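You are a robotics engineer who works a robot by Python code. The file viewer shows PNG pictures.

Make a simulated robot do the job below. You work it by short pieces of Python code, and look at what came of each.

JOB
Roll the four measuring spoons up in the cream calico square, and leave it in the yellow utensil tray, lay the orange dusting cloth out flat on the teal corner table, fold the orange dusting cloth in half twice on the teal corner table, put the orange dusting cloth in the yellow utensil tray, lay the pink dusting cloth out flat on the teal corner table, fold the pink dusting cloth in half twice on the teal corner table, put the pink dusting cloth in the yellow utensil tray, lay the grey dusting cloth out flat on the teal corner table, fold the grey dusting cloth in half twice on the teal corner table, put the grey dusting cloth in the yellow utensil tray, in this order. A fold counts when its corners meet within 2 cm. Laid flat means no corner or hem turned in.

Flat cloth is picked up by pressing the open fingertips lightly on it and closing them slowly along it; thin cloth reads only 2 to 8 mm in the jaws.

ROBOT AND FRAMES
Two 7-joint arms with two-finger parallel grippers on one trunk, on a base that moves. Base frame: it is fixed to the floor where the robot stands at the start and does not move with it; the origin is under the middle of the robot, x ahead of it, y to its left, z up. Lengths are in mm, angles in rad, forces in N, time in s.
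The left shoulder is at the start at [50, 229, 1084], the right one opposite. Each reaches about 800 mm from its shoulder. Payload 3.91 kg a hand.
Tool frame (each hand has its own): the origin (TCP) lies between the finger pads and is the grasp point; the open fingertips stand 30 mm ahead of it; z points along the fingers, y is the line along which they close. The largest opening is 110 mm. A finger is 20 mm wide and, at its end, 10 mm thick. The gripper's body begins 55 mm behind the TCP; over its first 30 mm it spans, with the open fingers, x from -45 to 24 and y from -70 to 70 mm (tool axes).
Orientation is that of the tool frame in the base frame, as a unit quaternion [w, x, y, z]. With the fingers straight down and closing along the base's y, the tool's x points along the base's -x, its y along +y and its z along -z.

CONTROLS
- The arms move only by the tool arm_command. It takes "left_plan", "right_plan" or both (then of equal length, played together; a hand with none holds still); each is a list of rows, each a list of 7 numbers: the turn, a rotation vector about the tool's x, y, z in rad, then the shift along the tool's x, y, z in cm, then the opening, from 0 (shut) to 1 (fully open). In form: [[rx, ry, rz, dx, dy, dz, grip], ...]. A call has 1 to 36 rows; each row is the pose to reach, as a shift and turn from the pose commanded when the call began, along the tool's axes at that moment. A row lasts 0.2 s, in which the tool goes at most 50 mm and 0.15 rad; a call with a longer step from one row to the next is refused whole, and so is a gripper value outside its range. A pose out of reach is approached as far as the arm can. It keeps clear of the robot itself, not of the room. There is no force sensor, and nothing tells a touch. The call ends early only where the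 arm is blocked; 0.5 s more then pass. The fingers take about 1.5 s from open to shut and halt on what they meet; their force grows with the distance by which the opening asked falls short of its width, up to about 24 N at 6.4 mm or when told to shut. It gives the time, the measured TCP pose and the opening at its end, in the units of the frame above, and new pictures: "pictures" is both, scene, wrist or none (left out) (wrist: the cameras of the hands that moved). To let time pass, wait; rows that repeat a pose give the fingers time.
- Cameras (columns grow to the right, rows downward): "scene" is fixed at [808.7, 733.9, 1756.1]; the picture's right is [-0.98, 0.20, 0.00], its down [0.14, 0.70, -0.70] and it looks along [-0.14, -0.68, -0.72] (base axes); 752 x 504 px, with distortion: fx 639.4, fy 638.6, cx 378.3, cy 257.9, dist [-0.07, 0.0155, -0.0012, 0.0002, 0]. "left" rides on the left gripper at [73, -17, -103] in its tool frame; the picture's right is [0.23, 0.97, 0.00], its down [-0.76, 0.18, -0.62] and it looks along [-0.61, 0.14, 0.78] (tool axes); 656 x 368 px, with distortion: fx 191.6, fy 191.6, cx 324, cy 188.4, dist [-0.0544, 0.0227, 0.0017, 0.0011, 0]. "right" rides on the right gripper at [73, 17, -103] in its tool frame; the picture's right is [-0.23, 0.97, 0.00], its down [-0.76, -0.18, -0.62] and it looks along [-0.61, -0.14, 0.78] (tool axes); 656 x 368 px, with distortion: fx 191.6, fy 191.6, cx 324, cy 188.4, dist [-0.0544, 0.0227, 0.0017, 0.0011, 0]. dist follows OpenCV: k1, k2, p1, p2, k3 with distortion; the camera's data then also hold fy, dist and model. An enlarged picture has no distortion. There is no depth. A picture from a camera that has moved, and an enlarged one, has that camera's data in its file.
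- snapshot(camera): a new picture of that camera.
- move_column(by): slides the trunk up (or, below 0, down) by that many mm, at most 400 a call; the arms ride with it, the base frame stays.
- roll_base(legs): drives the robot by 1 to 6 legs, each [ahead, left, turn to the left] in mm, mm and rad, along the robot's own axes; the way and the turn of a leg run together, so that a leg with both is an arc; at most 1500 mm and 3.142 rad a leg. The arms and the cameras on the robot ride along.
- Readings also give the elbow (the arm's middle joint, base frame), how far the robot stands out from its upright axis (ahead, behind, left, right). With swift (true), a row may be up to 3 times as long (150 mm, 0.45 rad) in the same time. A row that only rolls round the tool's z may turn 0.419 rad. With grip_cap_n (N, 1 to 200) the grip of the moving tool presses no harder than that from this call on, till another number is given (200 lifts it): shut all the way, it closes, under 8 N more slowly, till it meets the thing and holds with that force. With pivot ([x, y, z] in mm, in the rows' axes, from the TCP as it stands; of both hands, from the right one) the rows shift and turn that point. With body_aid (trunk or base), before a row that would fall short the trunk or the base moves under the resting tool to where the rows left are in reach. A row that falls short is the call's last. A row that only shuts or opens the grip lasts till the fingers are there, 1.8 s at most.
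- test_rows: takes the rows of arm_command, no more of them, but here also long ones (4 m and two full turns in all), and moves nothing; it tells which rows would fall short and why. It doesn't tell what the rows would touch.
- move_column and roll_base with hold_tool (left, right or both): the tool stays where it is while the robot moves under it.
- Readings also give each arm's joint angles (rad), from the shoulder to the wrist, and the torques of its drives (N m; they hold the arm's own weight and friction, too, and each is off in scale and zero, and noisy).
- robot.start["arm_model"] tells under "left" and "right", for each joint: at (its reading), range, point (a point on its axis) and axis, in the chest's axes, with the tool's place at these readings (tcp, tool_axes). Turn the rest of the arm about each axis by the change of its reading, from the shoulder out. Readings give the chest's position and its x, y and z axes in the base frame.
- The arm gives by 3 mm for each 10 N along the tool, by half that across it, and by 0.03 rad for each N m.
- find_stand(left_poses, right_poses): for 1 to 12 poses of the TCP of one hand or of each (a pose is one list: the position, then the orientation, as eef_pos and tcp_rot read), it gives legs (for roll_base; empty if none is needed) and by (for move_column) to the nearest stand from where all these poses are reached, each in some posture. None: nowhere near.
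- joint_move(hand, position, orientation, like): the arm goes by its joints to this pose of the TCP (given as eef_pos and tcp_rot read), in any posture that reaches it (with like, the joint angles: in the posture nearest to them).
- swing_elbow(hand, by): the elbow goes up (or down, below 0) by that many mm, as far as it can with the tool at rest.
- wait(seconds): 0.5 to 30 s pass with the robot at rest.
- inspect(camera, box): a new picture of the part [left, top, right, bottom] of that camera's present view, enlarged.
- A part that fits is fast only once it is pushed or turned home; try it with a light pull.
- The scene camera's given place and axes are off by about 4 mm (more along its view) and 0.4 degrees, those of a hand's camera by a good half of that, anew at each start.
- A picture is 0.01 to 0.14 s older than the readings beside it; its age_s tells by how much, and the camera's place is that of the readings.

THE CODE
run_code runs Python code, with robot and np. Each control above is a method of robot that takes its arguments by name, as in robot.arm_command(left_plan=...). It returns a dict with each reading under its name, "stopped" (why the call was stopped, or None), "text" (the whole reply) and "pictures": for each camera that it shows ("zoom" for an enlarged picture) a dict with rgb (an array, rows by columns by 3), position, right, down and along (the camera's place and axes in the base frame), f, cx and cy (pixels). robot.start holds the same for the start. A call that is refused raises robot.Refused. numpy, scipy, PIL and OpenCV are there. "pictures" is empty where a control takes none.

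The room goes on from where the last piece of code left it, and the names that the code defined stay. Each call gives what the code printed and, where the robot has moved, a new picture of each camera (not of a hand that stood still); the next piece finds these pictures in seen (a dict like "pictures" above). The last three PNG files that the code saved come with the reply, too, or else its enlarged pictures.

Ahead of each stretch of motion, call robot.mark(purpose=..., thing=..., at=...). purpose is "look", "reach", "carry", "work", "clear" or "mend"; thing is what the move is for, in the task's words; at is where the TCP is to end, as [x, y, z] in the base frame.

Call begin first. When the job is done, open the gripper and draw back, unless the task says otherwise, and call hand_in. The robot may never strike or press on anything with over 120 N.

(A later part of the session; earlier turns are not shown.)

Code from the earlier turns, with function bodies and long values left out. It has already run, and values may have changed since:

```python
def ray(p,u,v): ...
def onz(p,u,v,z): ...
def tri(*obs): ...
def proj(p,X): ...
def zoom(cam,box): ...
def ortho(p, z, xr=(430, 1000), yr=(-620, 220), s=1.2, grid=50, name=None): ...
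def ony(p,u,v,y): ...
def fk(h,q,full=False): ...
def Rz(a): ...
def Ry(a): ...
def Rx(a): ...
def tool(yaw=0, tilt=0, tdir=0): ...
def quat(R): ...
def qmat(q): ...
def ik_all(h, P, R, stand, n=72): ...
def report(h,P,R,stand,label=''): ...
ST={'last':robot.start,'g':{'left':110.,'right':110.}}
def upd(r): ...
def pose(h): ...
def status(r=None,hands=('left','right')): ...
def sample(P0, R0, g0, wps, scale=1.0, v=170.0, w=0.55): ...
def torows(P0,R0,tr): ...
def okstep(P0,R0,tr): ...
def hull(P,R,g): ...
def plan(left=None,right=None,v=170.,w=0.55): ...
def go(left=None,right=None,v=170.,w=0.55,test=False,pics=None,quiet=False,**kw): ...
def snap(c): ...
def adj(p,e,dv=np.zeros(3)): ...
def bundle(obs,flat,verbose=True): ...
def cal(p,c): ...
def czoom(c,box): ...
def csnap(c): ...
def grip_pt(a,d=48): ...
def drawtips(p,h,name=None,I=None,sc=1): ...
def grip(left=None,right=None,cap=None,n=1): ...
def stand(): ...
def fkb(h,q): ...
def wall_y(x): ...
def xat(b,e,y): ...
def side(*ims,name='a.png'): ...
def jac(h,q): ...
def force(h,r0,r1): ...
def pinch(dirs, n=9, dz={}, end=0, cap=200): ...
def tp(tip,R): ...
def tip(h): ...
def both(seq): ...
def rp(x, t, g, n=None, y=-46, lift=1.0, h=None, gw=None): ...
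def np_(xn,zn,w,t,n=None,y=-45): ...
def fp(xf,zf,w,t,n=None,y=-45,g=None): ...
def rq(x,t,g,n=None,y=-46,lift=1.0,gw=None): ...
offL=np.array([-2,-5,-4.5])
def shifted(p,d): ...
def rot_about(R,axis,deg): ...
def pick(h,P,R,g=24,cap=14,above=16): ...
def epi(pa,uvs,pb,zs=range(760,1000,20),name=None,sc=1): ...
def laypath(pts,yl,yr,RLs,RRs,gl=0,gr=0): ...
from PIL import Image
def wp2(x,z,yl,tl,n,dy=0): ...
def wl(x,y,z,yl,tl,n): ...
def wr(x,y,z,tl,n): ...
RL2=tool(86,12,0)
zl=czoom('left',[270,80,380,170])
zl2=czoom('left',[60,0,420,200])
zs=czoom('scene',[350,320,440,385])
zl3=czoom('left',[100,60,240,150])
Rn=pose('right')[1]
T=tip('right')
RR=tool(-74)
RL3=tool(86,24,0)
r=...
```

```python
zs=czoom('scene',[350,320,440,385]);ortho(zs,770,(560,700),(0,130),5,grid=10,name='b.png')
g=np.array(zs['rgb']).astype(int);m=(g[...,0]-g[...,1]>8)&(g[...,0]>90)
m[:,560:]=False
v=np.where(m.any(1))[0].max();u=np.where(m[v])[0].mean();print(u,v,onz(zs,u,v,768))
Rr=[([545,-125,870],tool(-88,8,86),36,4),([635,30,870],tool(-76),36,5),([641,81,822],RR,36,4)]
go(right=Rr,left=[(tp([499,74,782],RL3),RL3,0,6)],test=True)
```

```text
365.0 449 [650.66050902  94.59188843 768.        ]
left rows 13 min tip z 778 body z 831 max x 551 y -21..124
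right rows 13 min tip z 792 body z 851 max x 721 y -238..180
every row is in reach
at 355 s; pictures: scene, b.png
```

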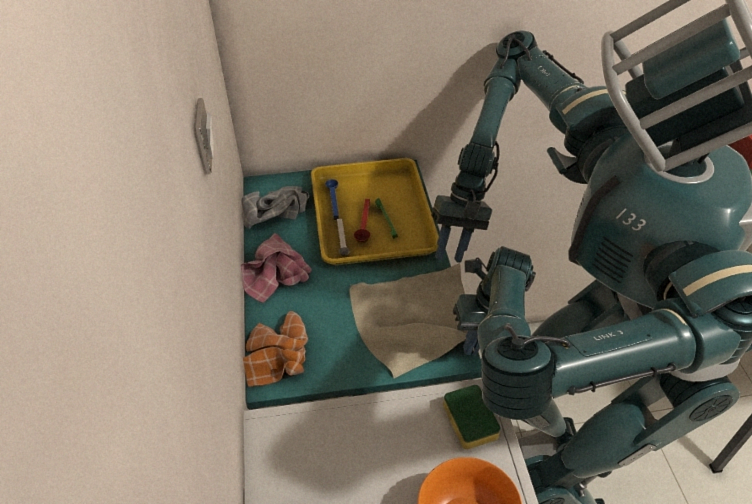

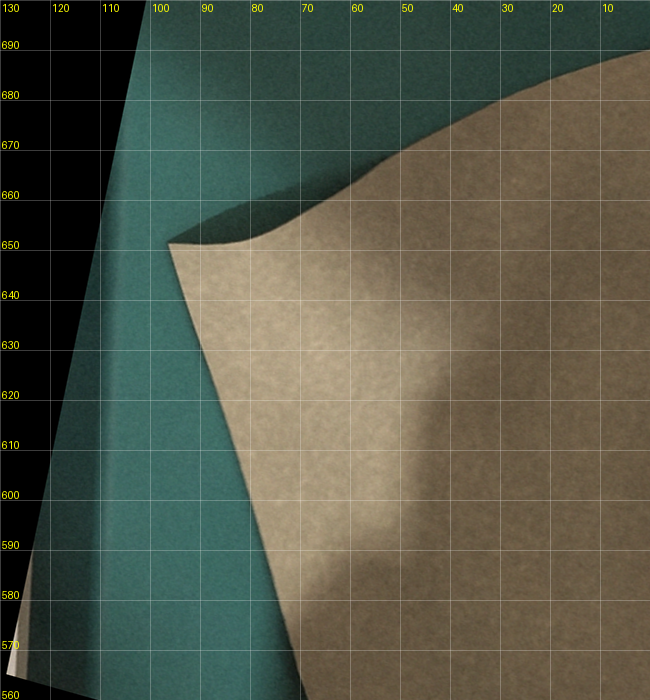

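```python
robot.mark(purpose='mend',thing='cream calico square',at=[638,83,790])
Rr=[([560,-130,865],tool(-88,8,86),36,4),([640,30,865],tool(-76),36,5),([639,81,822],RR,36,4),([638,83,790],RR,36,4)]
r=go(right=Rr,left=[(tp([499,74,782],RL3),RL3,0,6)])
if not r['stopped'] and pose('right')[0][2]<796: r=pinch({'right':[0,0,0]},n=9)
```

```text
t 359.0 stopped: None
  left [486.7, 73.8, 809.5] z [ 0.41 -0.   -0.91] x [-0.07 -1.   -0.03] w 1.8 elb [ 555.  311. 1098.] q [ 1.64  0.1  -2.    2.22 -2.12  1.45  0.63]
  right [638.6, 83.3, 794.6] z [-0.    0.01 -1.  ] x [-0.27  0.96  0.01] w 35.6 elb [ 534. -181. 1085.] q [ 1.59  0.13 -1.92  1.45 -1.5   1.22 -0.59]
t 366.5 stopped: None
  right [637.3, 83.7, 794.6] z [ 0.    0.01 -1.  ] x [-0.27  0.96  0.01] w 2.3 elb [ 534. -182. 1085.] q [ 1.59  0.13 -1.92  1.46 -1.5   1.22 -0.58]
at 367 s; pictures: scene, right, left
```

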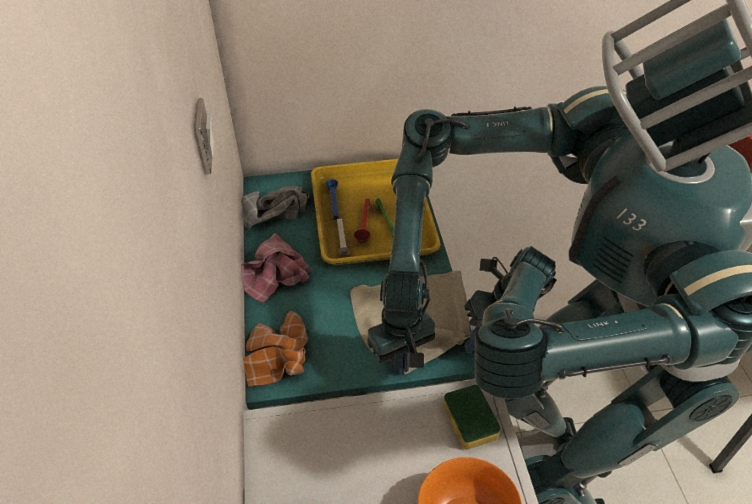

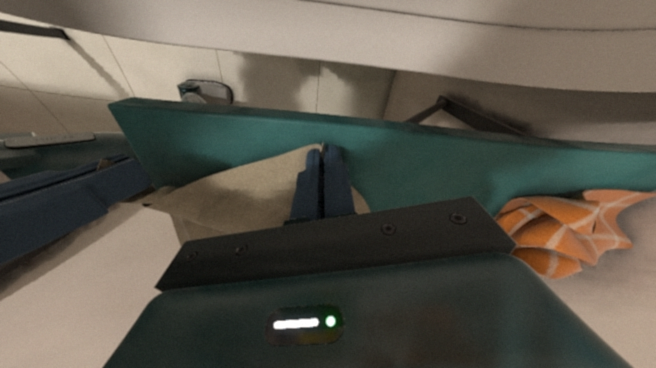

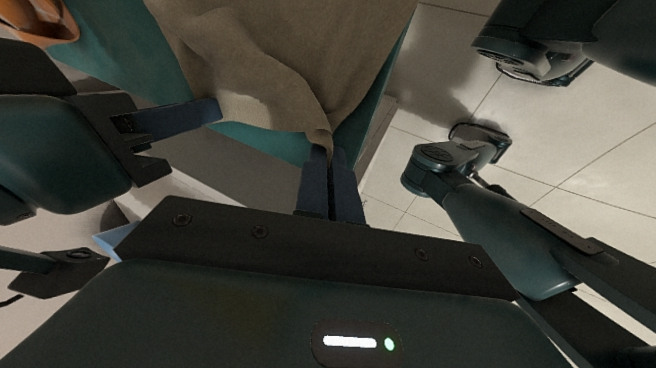

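```python
robot.mark(purpose='mend',thing='cream calico square',at=[675,86,812])
RR=tool(-90)
r0=ST['last']
r=go(right=[([642,84,808],tool(-80),0,2),([675,86,813],RR,0,5)])
print(force('left',r0,r))
zl=czoom('left',[180,60,400,190]);Image.fromarray(zl['rgb']).save('a.png')
zs=czoom('scene',[370,300,480,380]);Image.fromarray(zs['rgb']).save('z.png')
```

```text
t 368.4 stopped: None
  right [670.7, 86.3, 807.0] z [-0.02 -0.01 -1.  ] x [-0.01  1.   -0.01] w 2.3 elb [ 535. -164. 1084.] q [ 1.59  0.08 -1.9   1.28 -1.44  1.28 -0.45]
[12.48228824  2.79329393 -1.83249894]
at 368 s; pictures: scene, right, left, a.png, z.png
```

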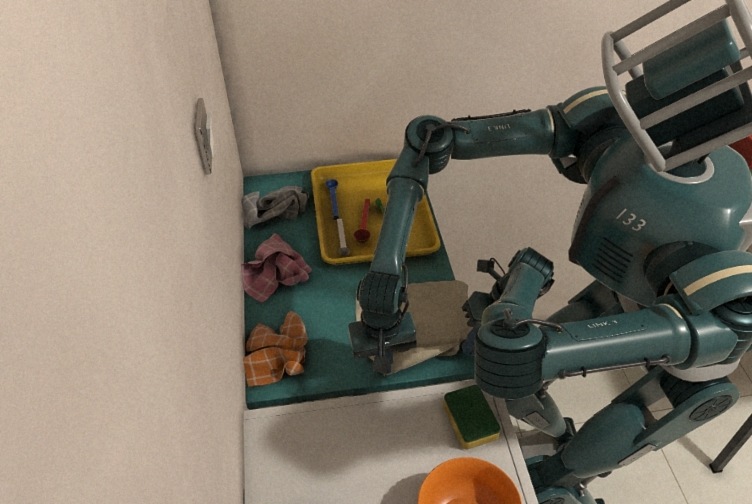

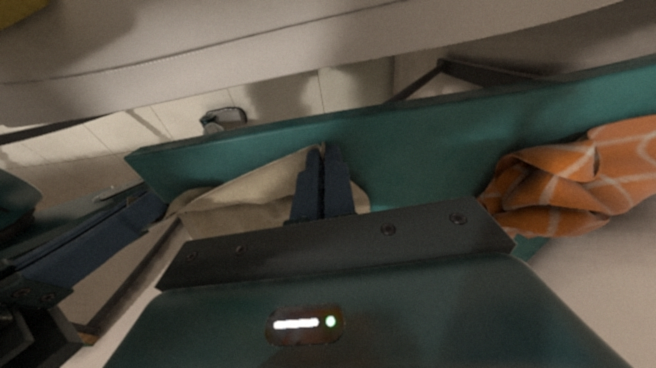

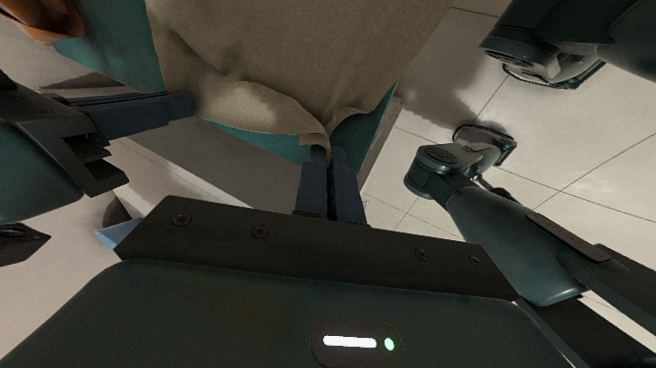

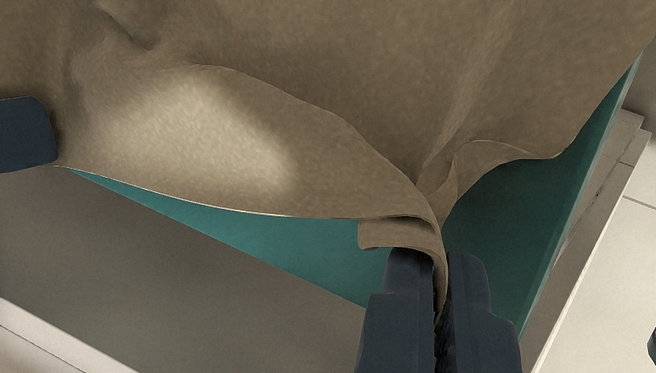

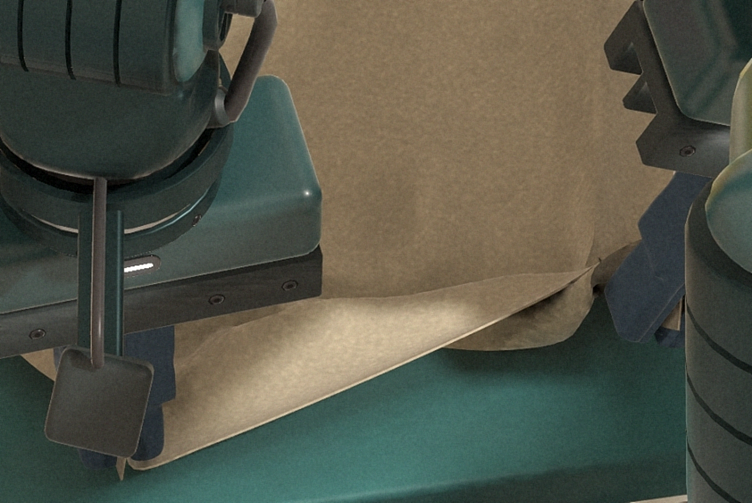

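```python
zl=czoom('left',[285,100,375,165]);Image.fromarray(zl['rgb']).save('a.png')
zs=czoom('scene',[425,328,475,362]);Image.fromarray(zs['rgb']).save('z.png')
zr=czoom('right',[130,160,250,245]);Image.fromarray(zr['rgb']).save('b.png')
```

```text
at 368 s; pictures: a.png, z.png, b.png
```

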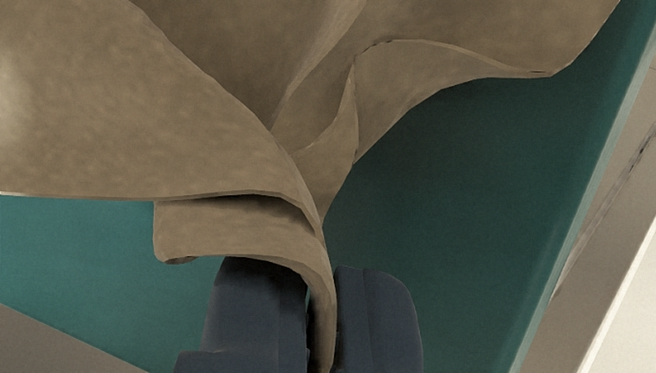

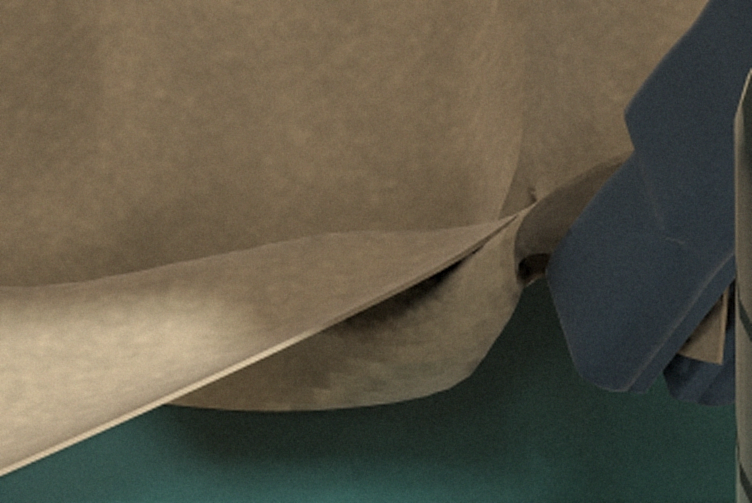

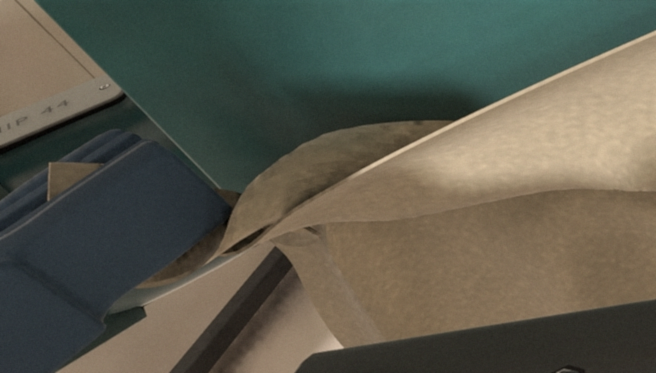

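```python
robot.mark(purpose='mend',thing='cream calico square',at=[688,88,812])
r1=ST['last']
r=go(right=[([688,88,812],RR,0,5),([688,88,812],RR,0,1)])
status(r,('left',))
print(force('left',r0,r))
zl=czoom('left',[230,80,400,180]);Image.fromarray(zl['rgb']).save('a.png')
zs=czoom('scene',[405,320,475,370]);Image.fromarray(zs['rgb']).save('z.png')
```

```text
t 369.7 stopped: None
  right [686.4, 87.4, 811.8] z [-0.01 -0.   -1.  ] x [-0.  1. -0.] w 2.3 elb [ 536. -158. 1084.] q [ 1.59  0.06 -1.88  1.21 -1.43  1.29 -0.49]
t 369.7 stopped: None
  left [494.0, 74.9, 809.2] z [ 0.42  0.01 -0.91] x [-0.05 -1.   -0.03] w 1.8 elb [ 555.  312. 1098.] q [ 1.64  0.1  -2.01  2.21 -2.13  1.46  0.64]
[16.94463566  4.19609061 -1.16843886]
at 370 s; pictures: scene, right, a.png, z.png
```

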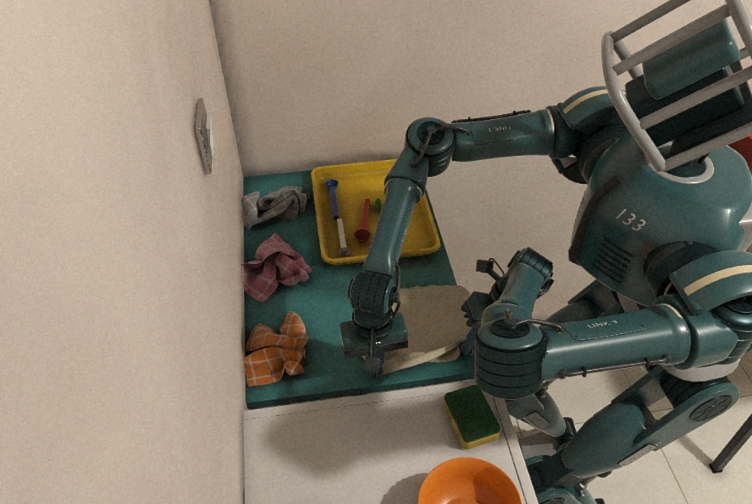

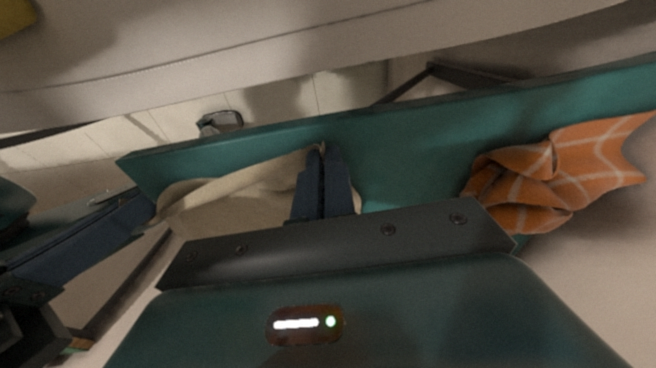

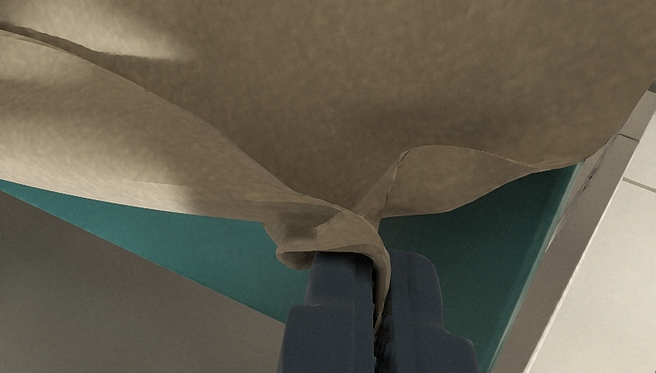

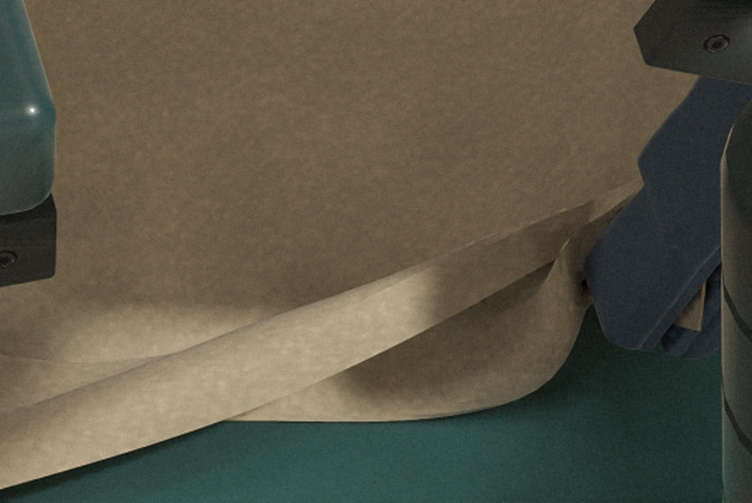

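```python
pl=csnap('left');Image.fromarray(pl['rgb']).resize((1312,736),Image.BICUBIC).save('a.png')
zs=czoom('scene',[335,265,495,385]);Image.fromarray(zs['rgb']).save('z.png')
zr=czoom('right',[130,120,400,260]);Image.fromarray(zr['rgb']).save('b.png')
```

```text
at 370 s; pictures: a.png, z.png, b.png
```

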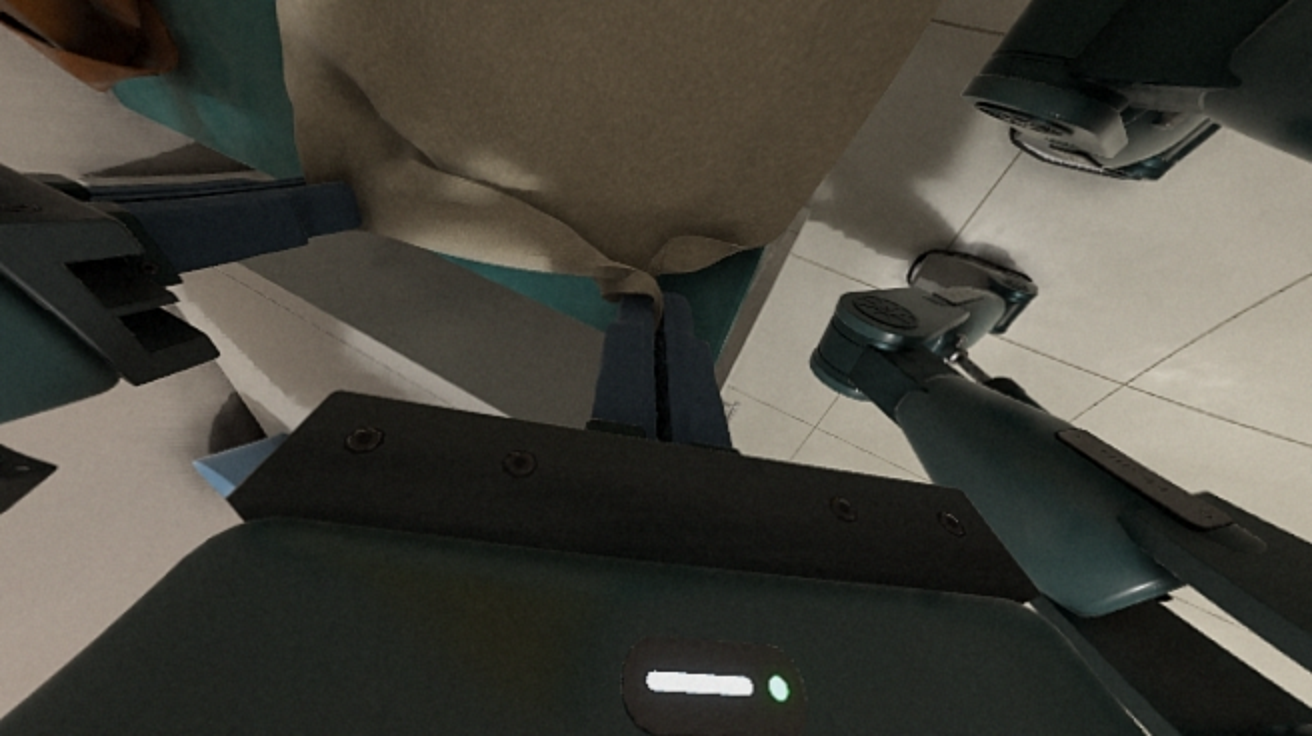

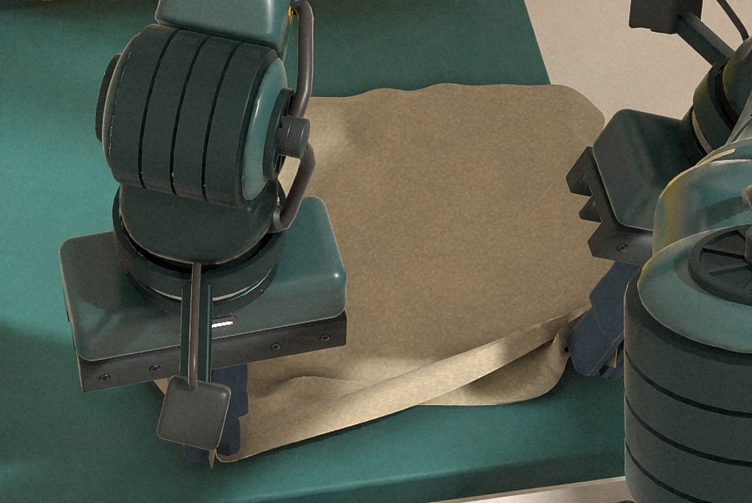

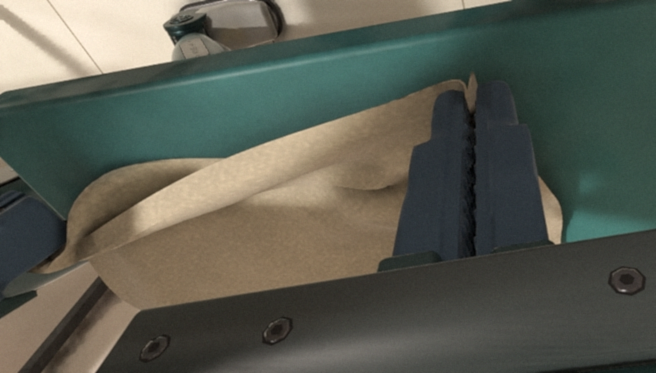

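```python
robot.mark(purpose='clear',thing='cream calico square',at=[520,80,900])
RL=tool(86,10,0)
r=go(right=[([682,84,804],RR,0,3)],left=[(tp([505,74,776],RL3),RL3,0,3),(tp([505,74,776],RL3),RL3,26,3),(tp([498,86,800],RL3),RL3,34,3),([500,90,890],RL,34,5)])
pl=csnap('left')
zl=czoom('left',[200,0,460,170]);Image.fromarray(zl['rgb']).save('a.png')
zs=czoom('scene',[375,285,495,385]);Image.fromarray(zs['rgb']).save('z.png')
zr=czoom('right',[130,120,400,260]);Image.fromarray(zr['rgb']).save('b.png')
```

```text
t 373.3 stopped: None
  left [494.7, 88.8, 889.9] z [ 0.16 -0.01 -0.99] x [-0.08 -1.   -0.01] w 33.8 elb [ 544.  375. 1136.] q [ 1.75  0.31 -1.75  2.2  -1.65  1.42  0.28]
  right [688.8, 83.7, 806.1] z [ 0.03 -0.   -1.  ] x [0.01 1.   0.  ] w 2.1 elb [ 535. -163. 1083.] q [ 1.59  0.07 -1.9   1.24 -1.47  1.25 -0.45]
at 373 s; pictures: scene, right, left, a.png, z.png, b.png
```

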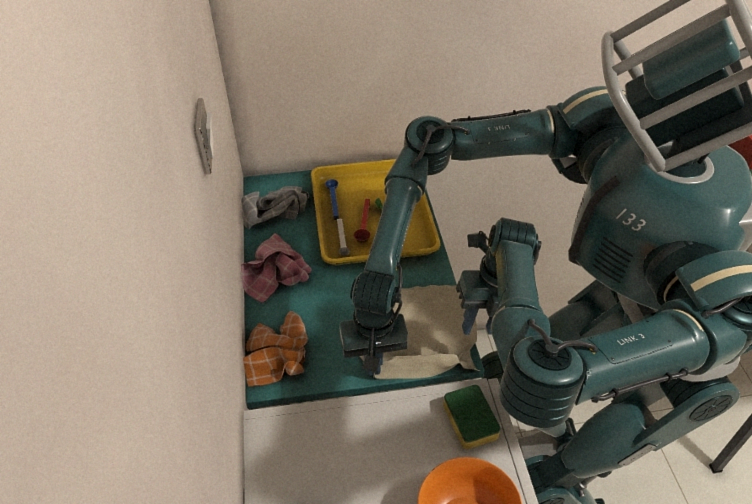

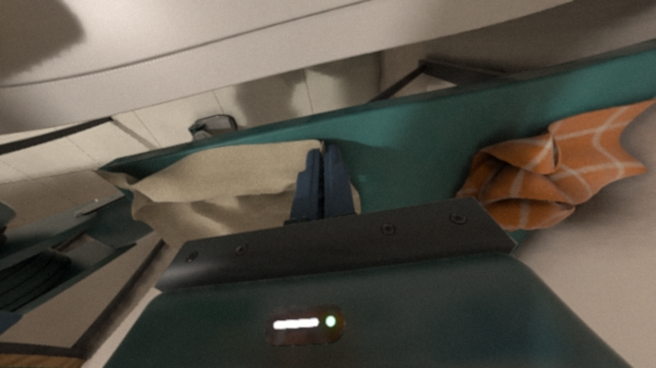

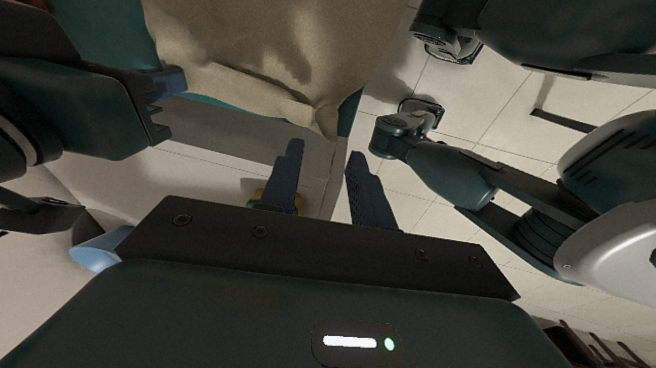

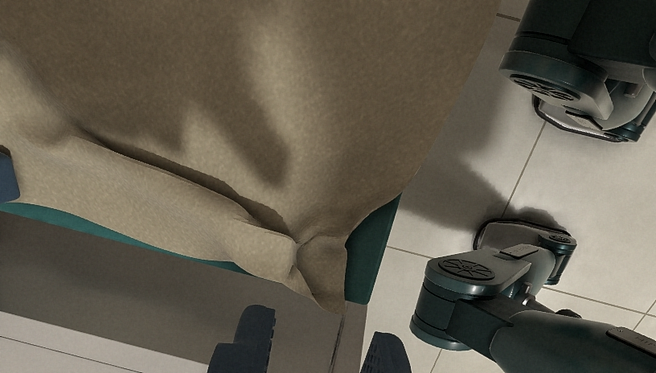

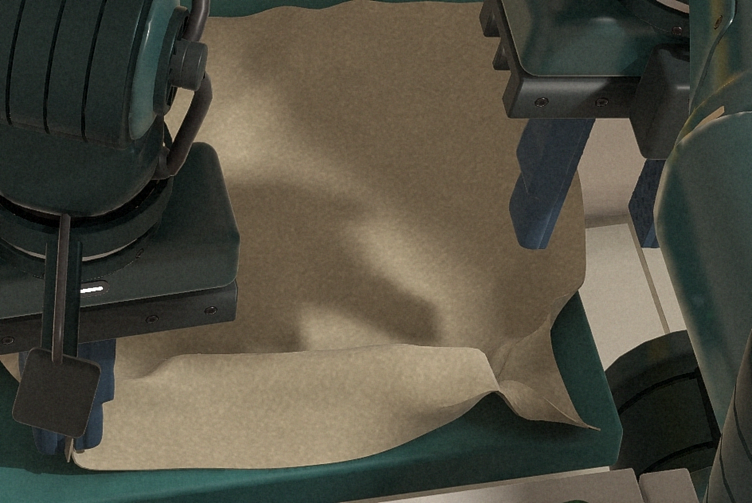

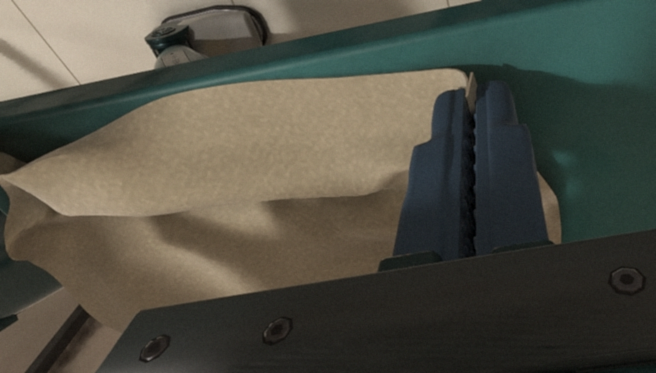

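```python
zl=czoom('left',[275,75,375,145]);Image.fromarray(zl['rgb']).save('a.png')
zs=czoom('scene',[432,332,482,378]);Image.fromarray(zs['rgb']).save('z.png')
zr=czoom('right',[85,150,195,240]);Image.fromarray(zr['rgb']).save('b.png')
```

```text
at 373 s; pictures: a.png, z.png, b.png
```

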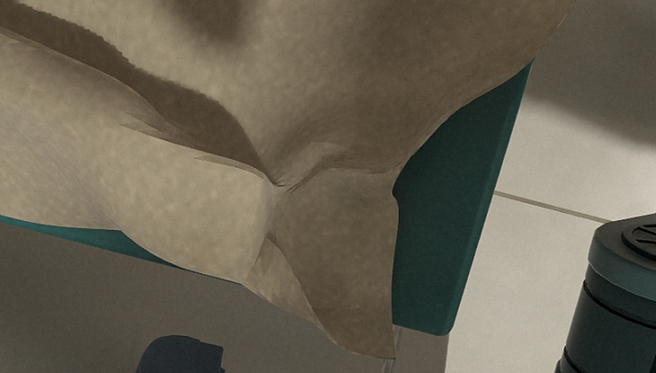

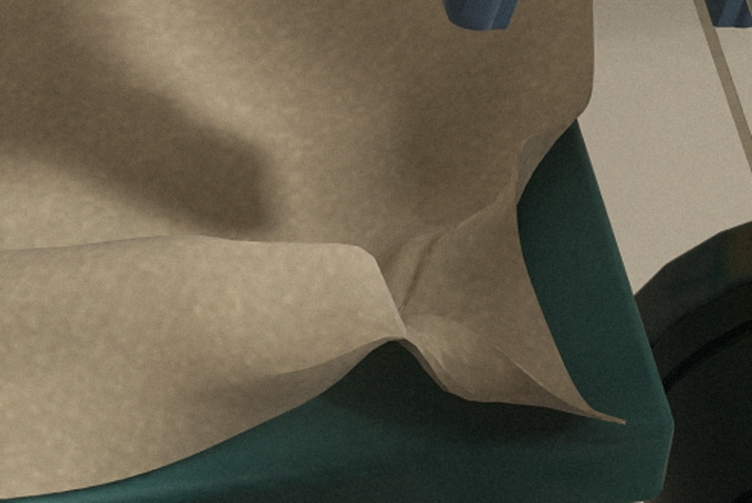

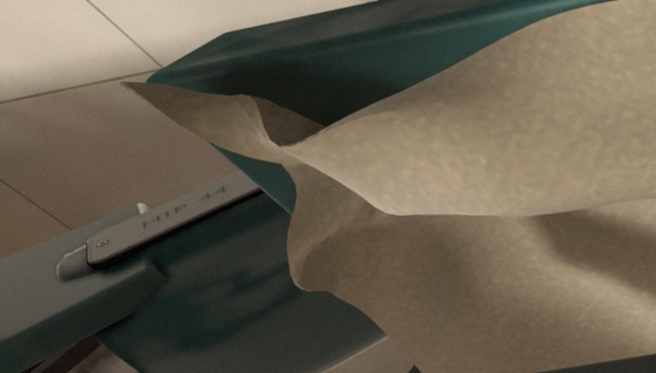

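```python
for nm,a,b,c in [('corner',(625,422),(395,358),(122,82)),('peak',(402,338),(245,283),(283,148)),('nearkink',(518,200),(395,180),(297,288)),('edge2',(470,400),(320,325),(250,97))]:
    print(nm,tri((zs,*a),(zl,*b),(zr,*c)),tri((zs,*a),(zr,*c)))
zl4=czoom('left',[250,40,400,160])
side(ortho(zl4,775,(460,580),(10,130),5,grid=10),ortho(zs,775,(460,580),(10,130),5,grid=10),name='b.png')
```

```text
corner (array([490.30523797, 116.89251872, 770.02775947]), [4.0, 3.4, 6.4]) (array([495.30417913, 121.28289541, 776.60282789]), [3.9, 3.9])
peak (array([525.73811896, 100.65899792, 782.93851466]), [3.8, 2.8, 5.6]) (array([530.40369701, 105.24586958, 789.45268767]), [3.5, 3.5])
nearkink (array([497.39921113,  72.32572869, 783.42676847]), [2.3, 1.9, 2.3]) (array([500.89475219,  75.87690692, 787.60176348]), [0.6, 0.6])
edge2 (array([512.36316094, 109.05343278, 771.26749085]), [6.3, 4.0, 4.8]) (array([520.07458814, 112.94121   , 778.97157476]), [3.7, 3.7])
at 373 s; pictures: b.png
```

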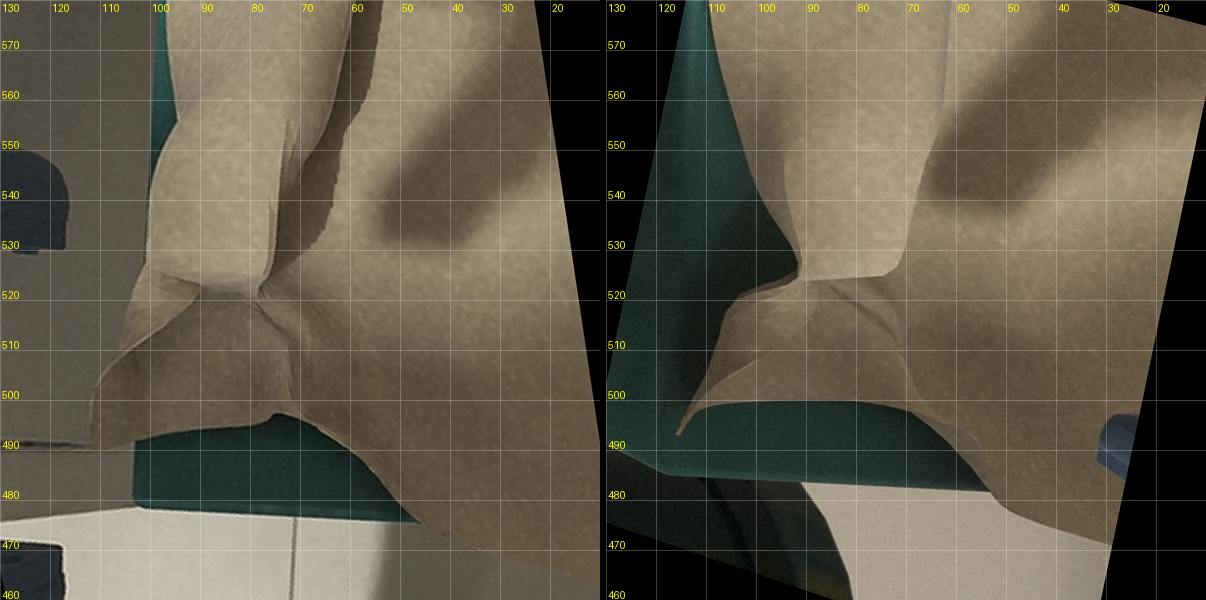

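```python
robot.mark(purpose='mend',thing='cream calico square',at=[738,58,812])
RR=tool(-96)
r=go(right=[([712,72,822],tool(-93),0,3),([738,58,812],RR,0,4)])
zl=czoom('left',[160,0,420,170]);zs=czoom('scene',[390,305,480,380])
side(ortho(zl,775,(480,620),(-10,130),4,grid=10),ortho(zs,775,(480,620),(-10,130),4,grid=10),name='b.png');Image.fromarray(zs['rgb']).save('z.png')
```

```text
t 375.2 stopped: None
  right [737.8, 58.4, 811.3] z [ 0.    0.01 -1.  ] x [0.11 0.99 0.01] w 2.1 elb [ 536. -153. 1074.] q [ 1.56  0.04 -1.87  0.98 -1.41  1.31 -0.59]
at 375 s; pictures: scene, right, b.png, z.png
```

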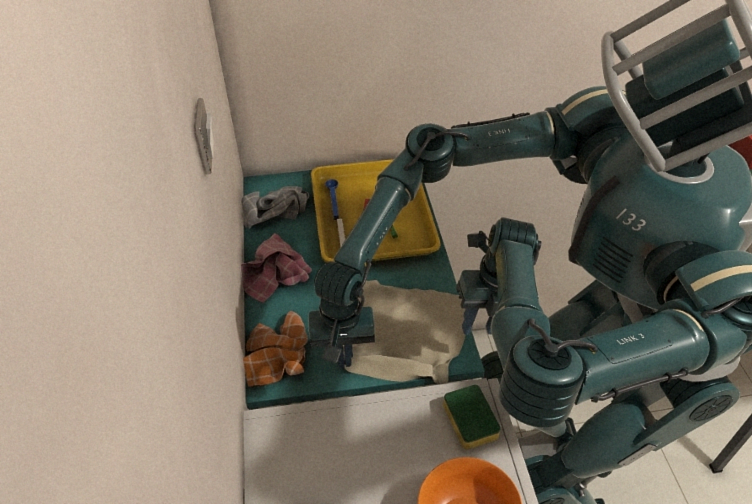

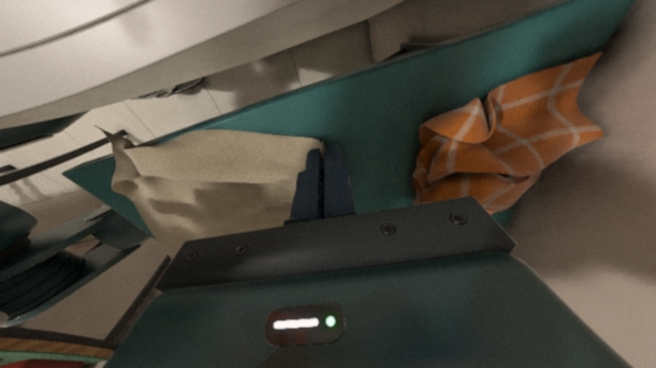

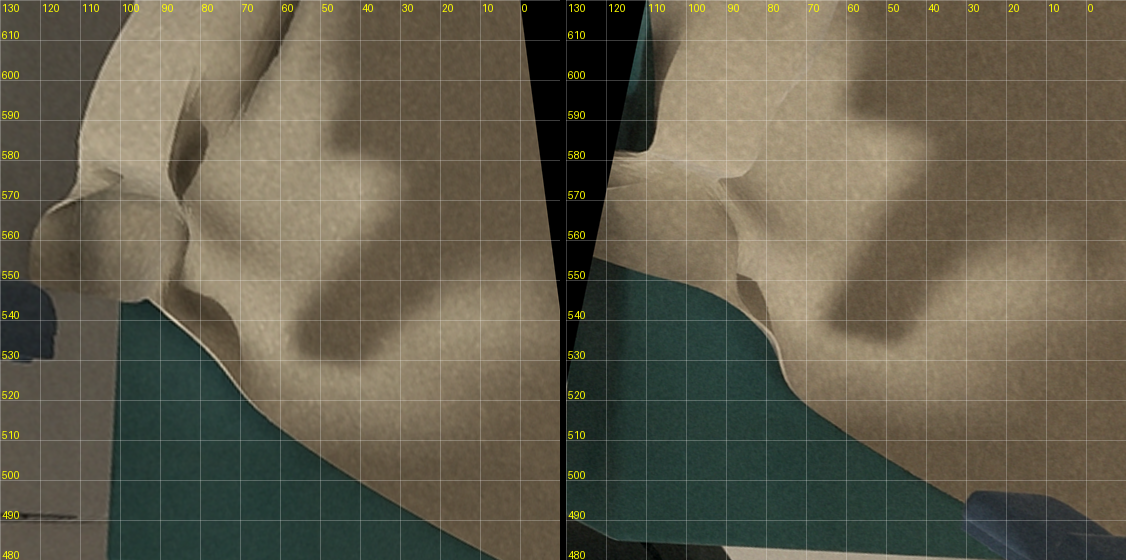

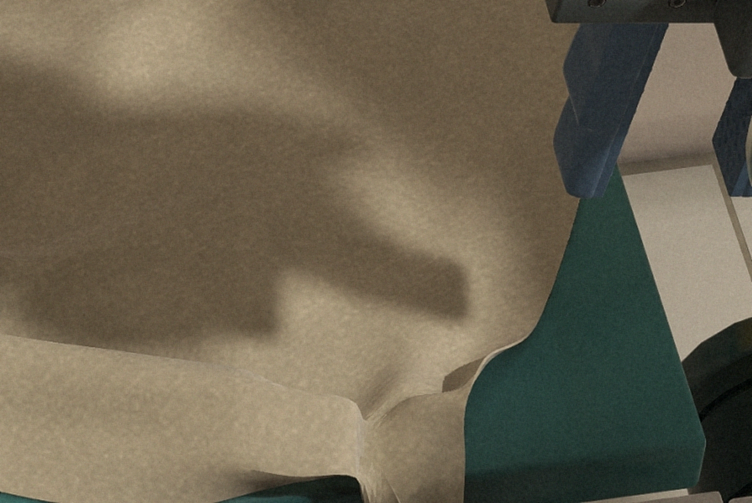

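```python
RLh=tool(95,60,-80)
Rr=[([715,25,900],tool(-110),0,4),([660,-40,1030],tool(-145,8,20),0,5),([625,-75,1120],tool(-180,18,20),0,5)]
L=[([500,150,930],tool(88,25,-60),30,6),([530,190,960],RLh,30,8)]
go(right=Rr,left=L,test=True)
```

```text
left rows 17 min tip z 859 body z 935 max x 591 y 2..333
right rows 17 min tip z 791 body z 876 max x 808 y -159..151
every row is in reach
at 375 s; pictures: scene
```

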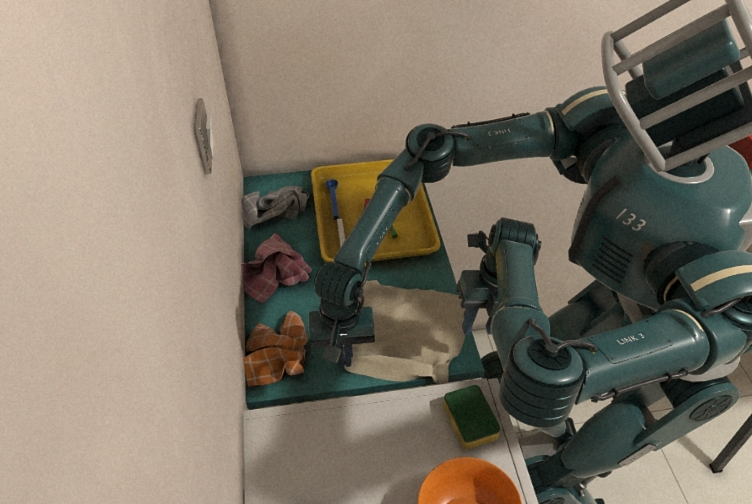

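```python
robot.mark(purpose='mend',thing='cream calico square',at=[625,-75,1120])
r=go(right=Rr,left=L)
zs=czoom('scene',[330,170,480,370]);Image.fromarray(zs['rgb']).save('z.png')
zl=czoom('left',[130,0,520,220]);Image.fromarray(zl['rgb']).save('a.png')
```

```text
t 378.9 stopped: None
  left [530.0, 190.4, 960.7] z [ 0.15 -0.85 -0.51] x [-0.   -0.51  0.86] w 29.7 elb [ 343.  606. 1075.] q [ 1.46  1.35 -1.56  2.39 -1.13  0.56 -0.72]
  right [624.9, -75.8, 1120.6] z [ 0.29  0.11 -0.95] x [ 0.96 -0.01  0.29] w 2.1 elb [ 408. -343. 1241.] q [ 2.27  0.72 -1.74  1.8  -1.19  1.49  1.03]
at 379 s; pictures: scene, right, left, z.png, a.png
```

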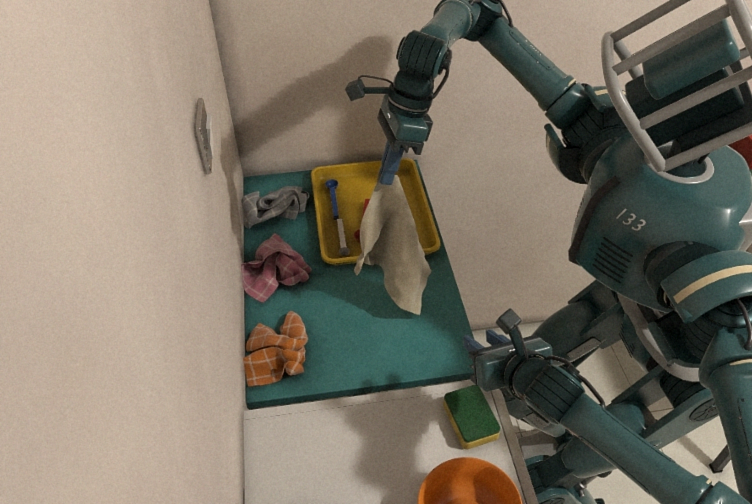

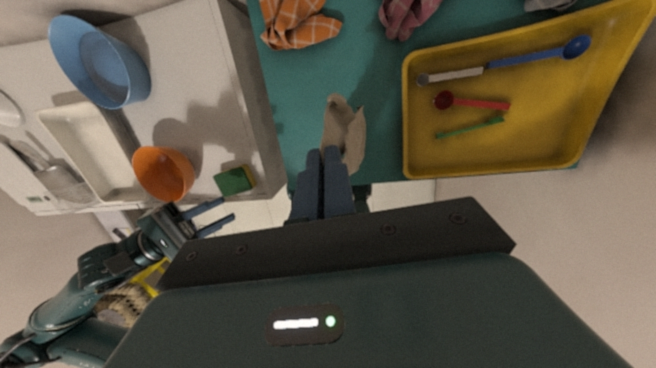

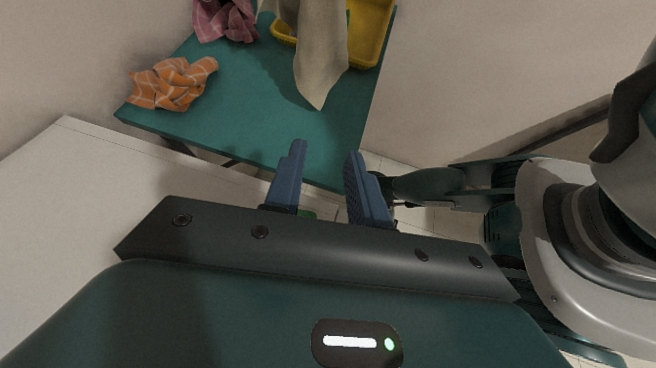

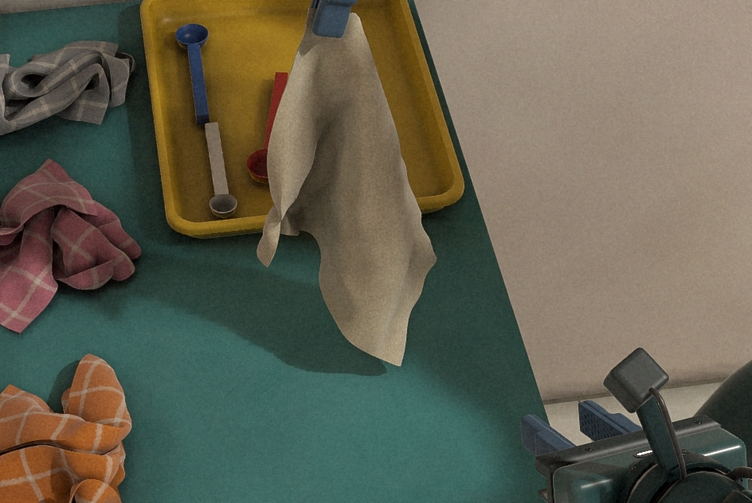

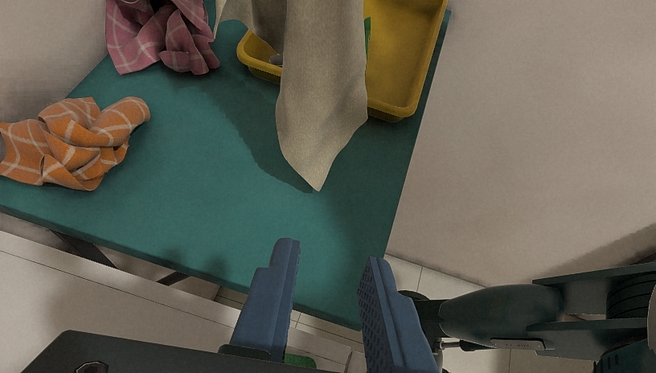

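```python
zs=czoom('scene',[340,215,410,290]);Image.fromarray(zs['rgb']).save('z.png')
zl=czoom('left',[235,0,335,60]);Image.fromarray(zl['rgb']).save('a.png')
zr=czoom('right',[290,80,400,190]);Image.fromarray(zr['rgb']).save('b.png')
```

```text
at 381 s; pictures: z.png, a.png, b.png
```

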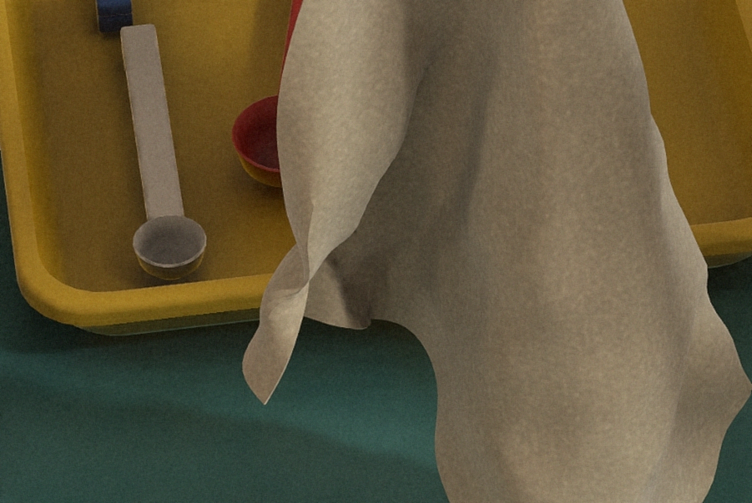

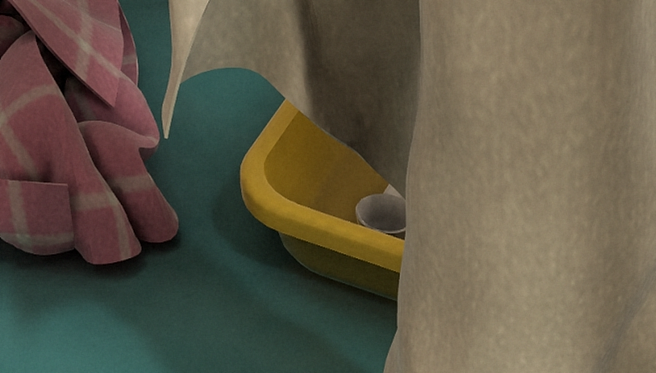

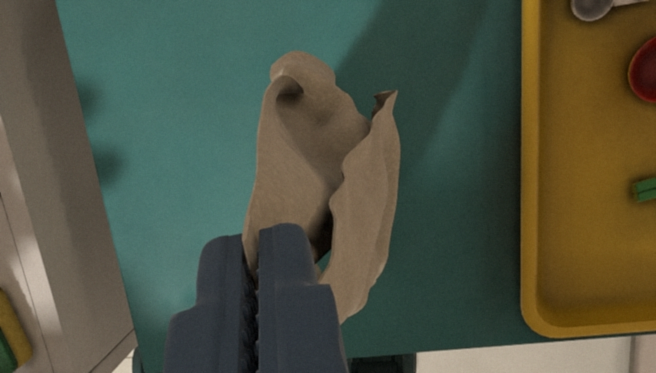

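```python
print(tri((zs,265,404),(zl,167,138)))
epi(zs,[(265,404),(306,287),(243,362),(366,325)],zl,np.arange(850,960,10))
```

```text
(array([684.21198303, -59.70154661, 891.72249943]), [1.3, 1.3])
at 381 s; pictures: none, as the robot has not moved
```

```python
for uv in [(306,287),(243,362),(280,345),(366,325)]:
    o,d=ray(zs,*uv) if isinstance(ray(zs,*uv),tuple) else (np.array(zs['position']),ray(zs,*uv))
    print(uv,[(z,onz(zs,*uv,z)[:2].round().tolist(),proj(zl,onz(zs,*uv,z)[None])[0].round().tolist()) for z in (890,900,910,920,930,940)])
    print('   ',[proj(zr,onz(zs,*uv,z)[None])[0].round().tolist() for z in (890,900,910,920,930,940)])
print(proj(zr,np.array([[684.2,-59.7,891.7]])))
```

```text
(306, 287) [(890, [665.0, -102.0], [294.0, 82.0]), (900, [667.0, -92.0], [271.0, 52.0]), (910, [668.0, -82.0], [246.0, 20.0]), (920, [670.0, -73.0], [219.0, -16.0]), (930, [672.0, -63.0], [189.0, -56.0]), (940, [673.0, -54.0], [155.0, -101.0])]
    [[377.0, 98.0], [356.0, 98.0], [335.0, 99.0], [312.0, 100.0], [288.0, 101.0], [263.0, 102.0]]
(243, 362) [(890, [688.0, -77.0], [176.0, 110.0]), (900, [689.0, -67.0], [149.0, 80.0]), (910, [691.0, -58.0], [118.0, 47.0]), (920, [692.0, -49.0], [85.0, 10.0]), (930, [693.0, -39.0], [47.0, -30.0]), (940, [695.0, -30.0], [6.0, -75.0])]
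    [[320.0, 60.0], [298.0, 60.0], [276.0, 60.0], [252.0, 61.0], [228.0, 61.0], [202.0, 61.0]]
(280, 345) [(890, [677.0, -81.0], [225.0, 113.0]), (900, [678.0, -72.0], [199.0, 83.0]), (910, [680.0, -62.0], [171.0, 51.0]), (920, [681.0, -53.0], [140.0, 15.0]), (930, [683.0, -43.0], [105.0, -25.0]), (940, [684.0, -34.0], [66.0, -69.0])]
    [[332.0, 82.0], [311.0, 83.0], [289.0, 83.0], [266.0, 84.0], [241.0, 85.0], [216.0, 85.0]]
(366, 325) [(890, [652.0, -84.0], [322.0, 135.0]), (900, [653.0, -74.0], [300.0, 107.0]), (910, [655.0, -65.0], [276.0, 75.0]), (920, [657.0, -55.0], [249.0, 41.0]), (930, [659.0, -46.0], [219.0, 2.0]), (940, [661.0, -37.0], [185.0, -41.0])]
    [[345.0, 134.0], [324.0, 135.0], [303.0, 136.0], [281.0, 137.0], [257.0, 139.0], [233.0, 140.0]]
[[287.19802651  75.18656423]]
at 381 s; pictures: none, as the robot has not moved
```

```python
RLg=tool(97,80,-83)
E=np.array([682,-62,902.])+offL
robot.mark(purpose='mend',thing='cream calico square',at=[float(x) for x in E-12*RLg[:,2]])
L=[([640,90,925],RLg,34,6),(E-62*RLg[:,2],RLg,34,5)]
r=go(left=L)
zl=czoom('left',[230,30,420,190]);Image.fromarray(zl['rgb']).save('a.png')
zs=czoom('scene',[335,225,415,310]);Image.fromarray(zs['rgb']).save('z.png')
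```

```text
t 383.2 stopped: None
  left [672.6, -7.3, 907.8] z [ 0.12 -0.98 -0.17] x [ 0.03 -0.17  0.99] w 33.8 elb [502. 439. 967.] q [ 1.12  0.52 -1.42  1.62 -0.73  0.35 -1.26]
Traceback (most recent call last):
  File "code135", line 6, in <module>
    zl=czoom('left',[230,30,420,190]);Image.fromarray(zl['rgb']).save('a.png')
  File "code12", line 3, in czoom
    def czoom(c,box): return cal(zoom(c,box),c)
                             ~~~^^^^^^^^^^^^^^^
  File "code12", line 2, in cal
    def cal(p,c): return adj(p,E[c])
                               ~^^^
IndexError: only integers, slices (`:`), ellipsis (`...`), numpy.newaxis (`None`) and integer or boolean arrays are valid indices
at 383 s; pictures: scene, left, 542_zoom.png
```

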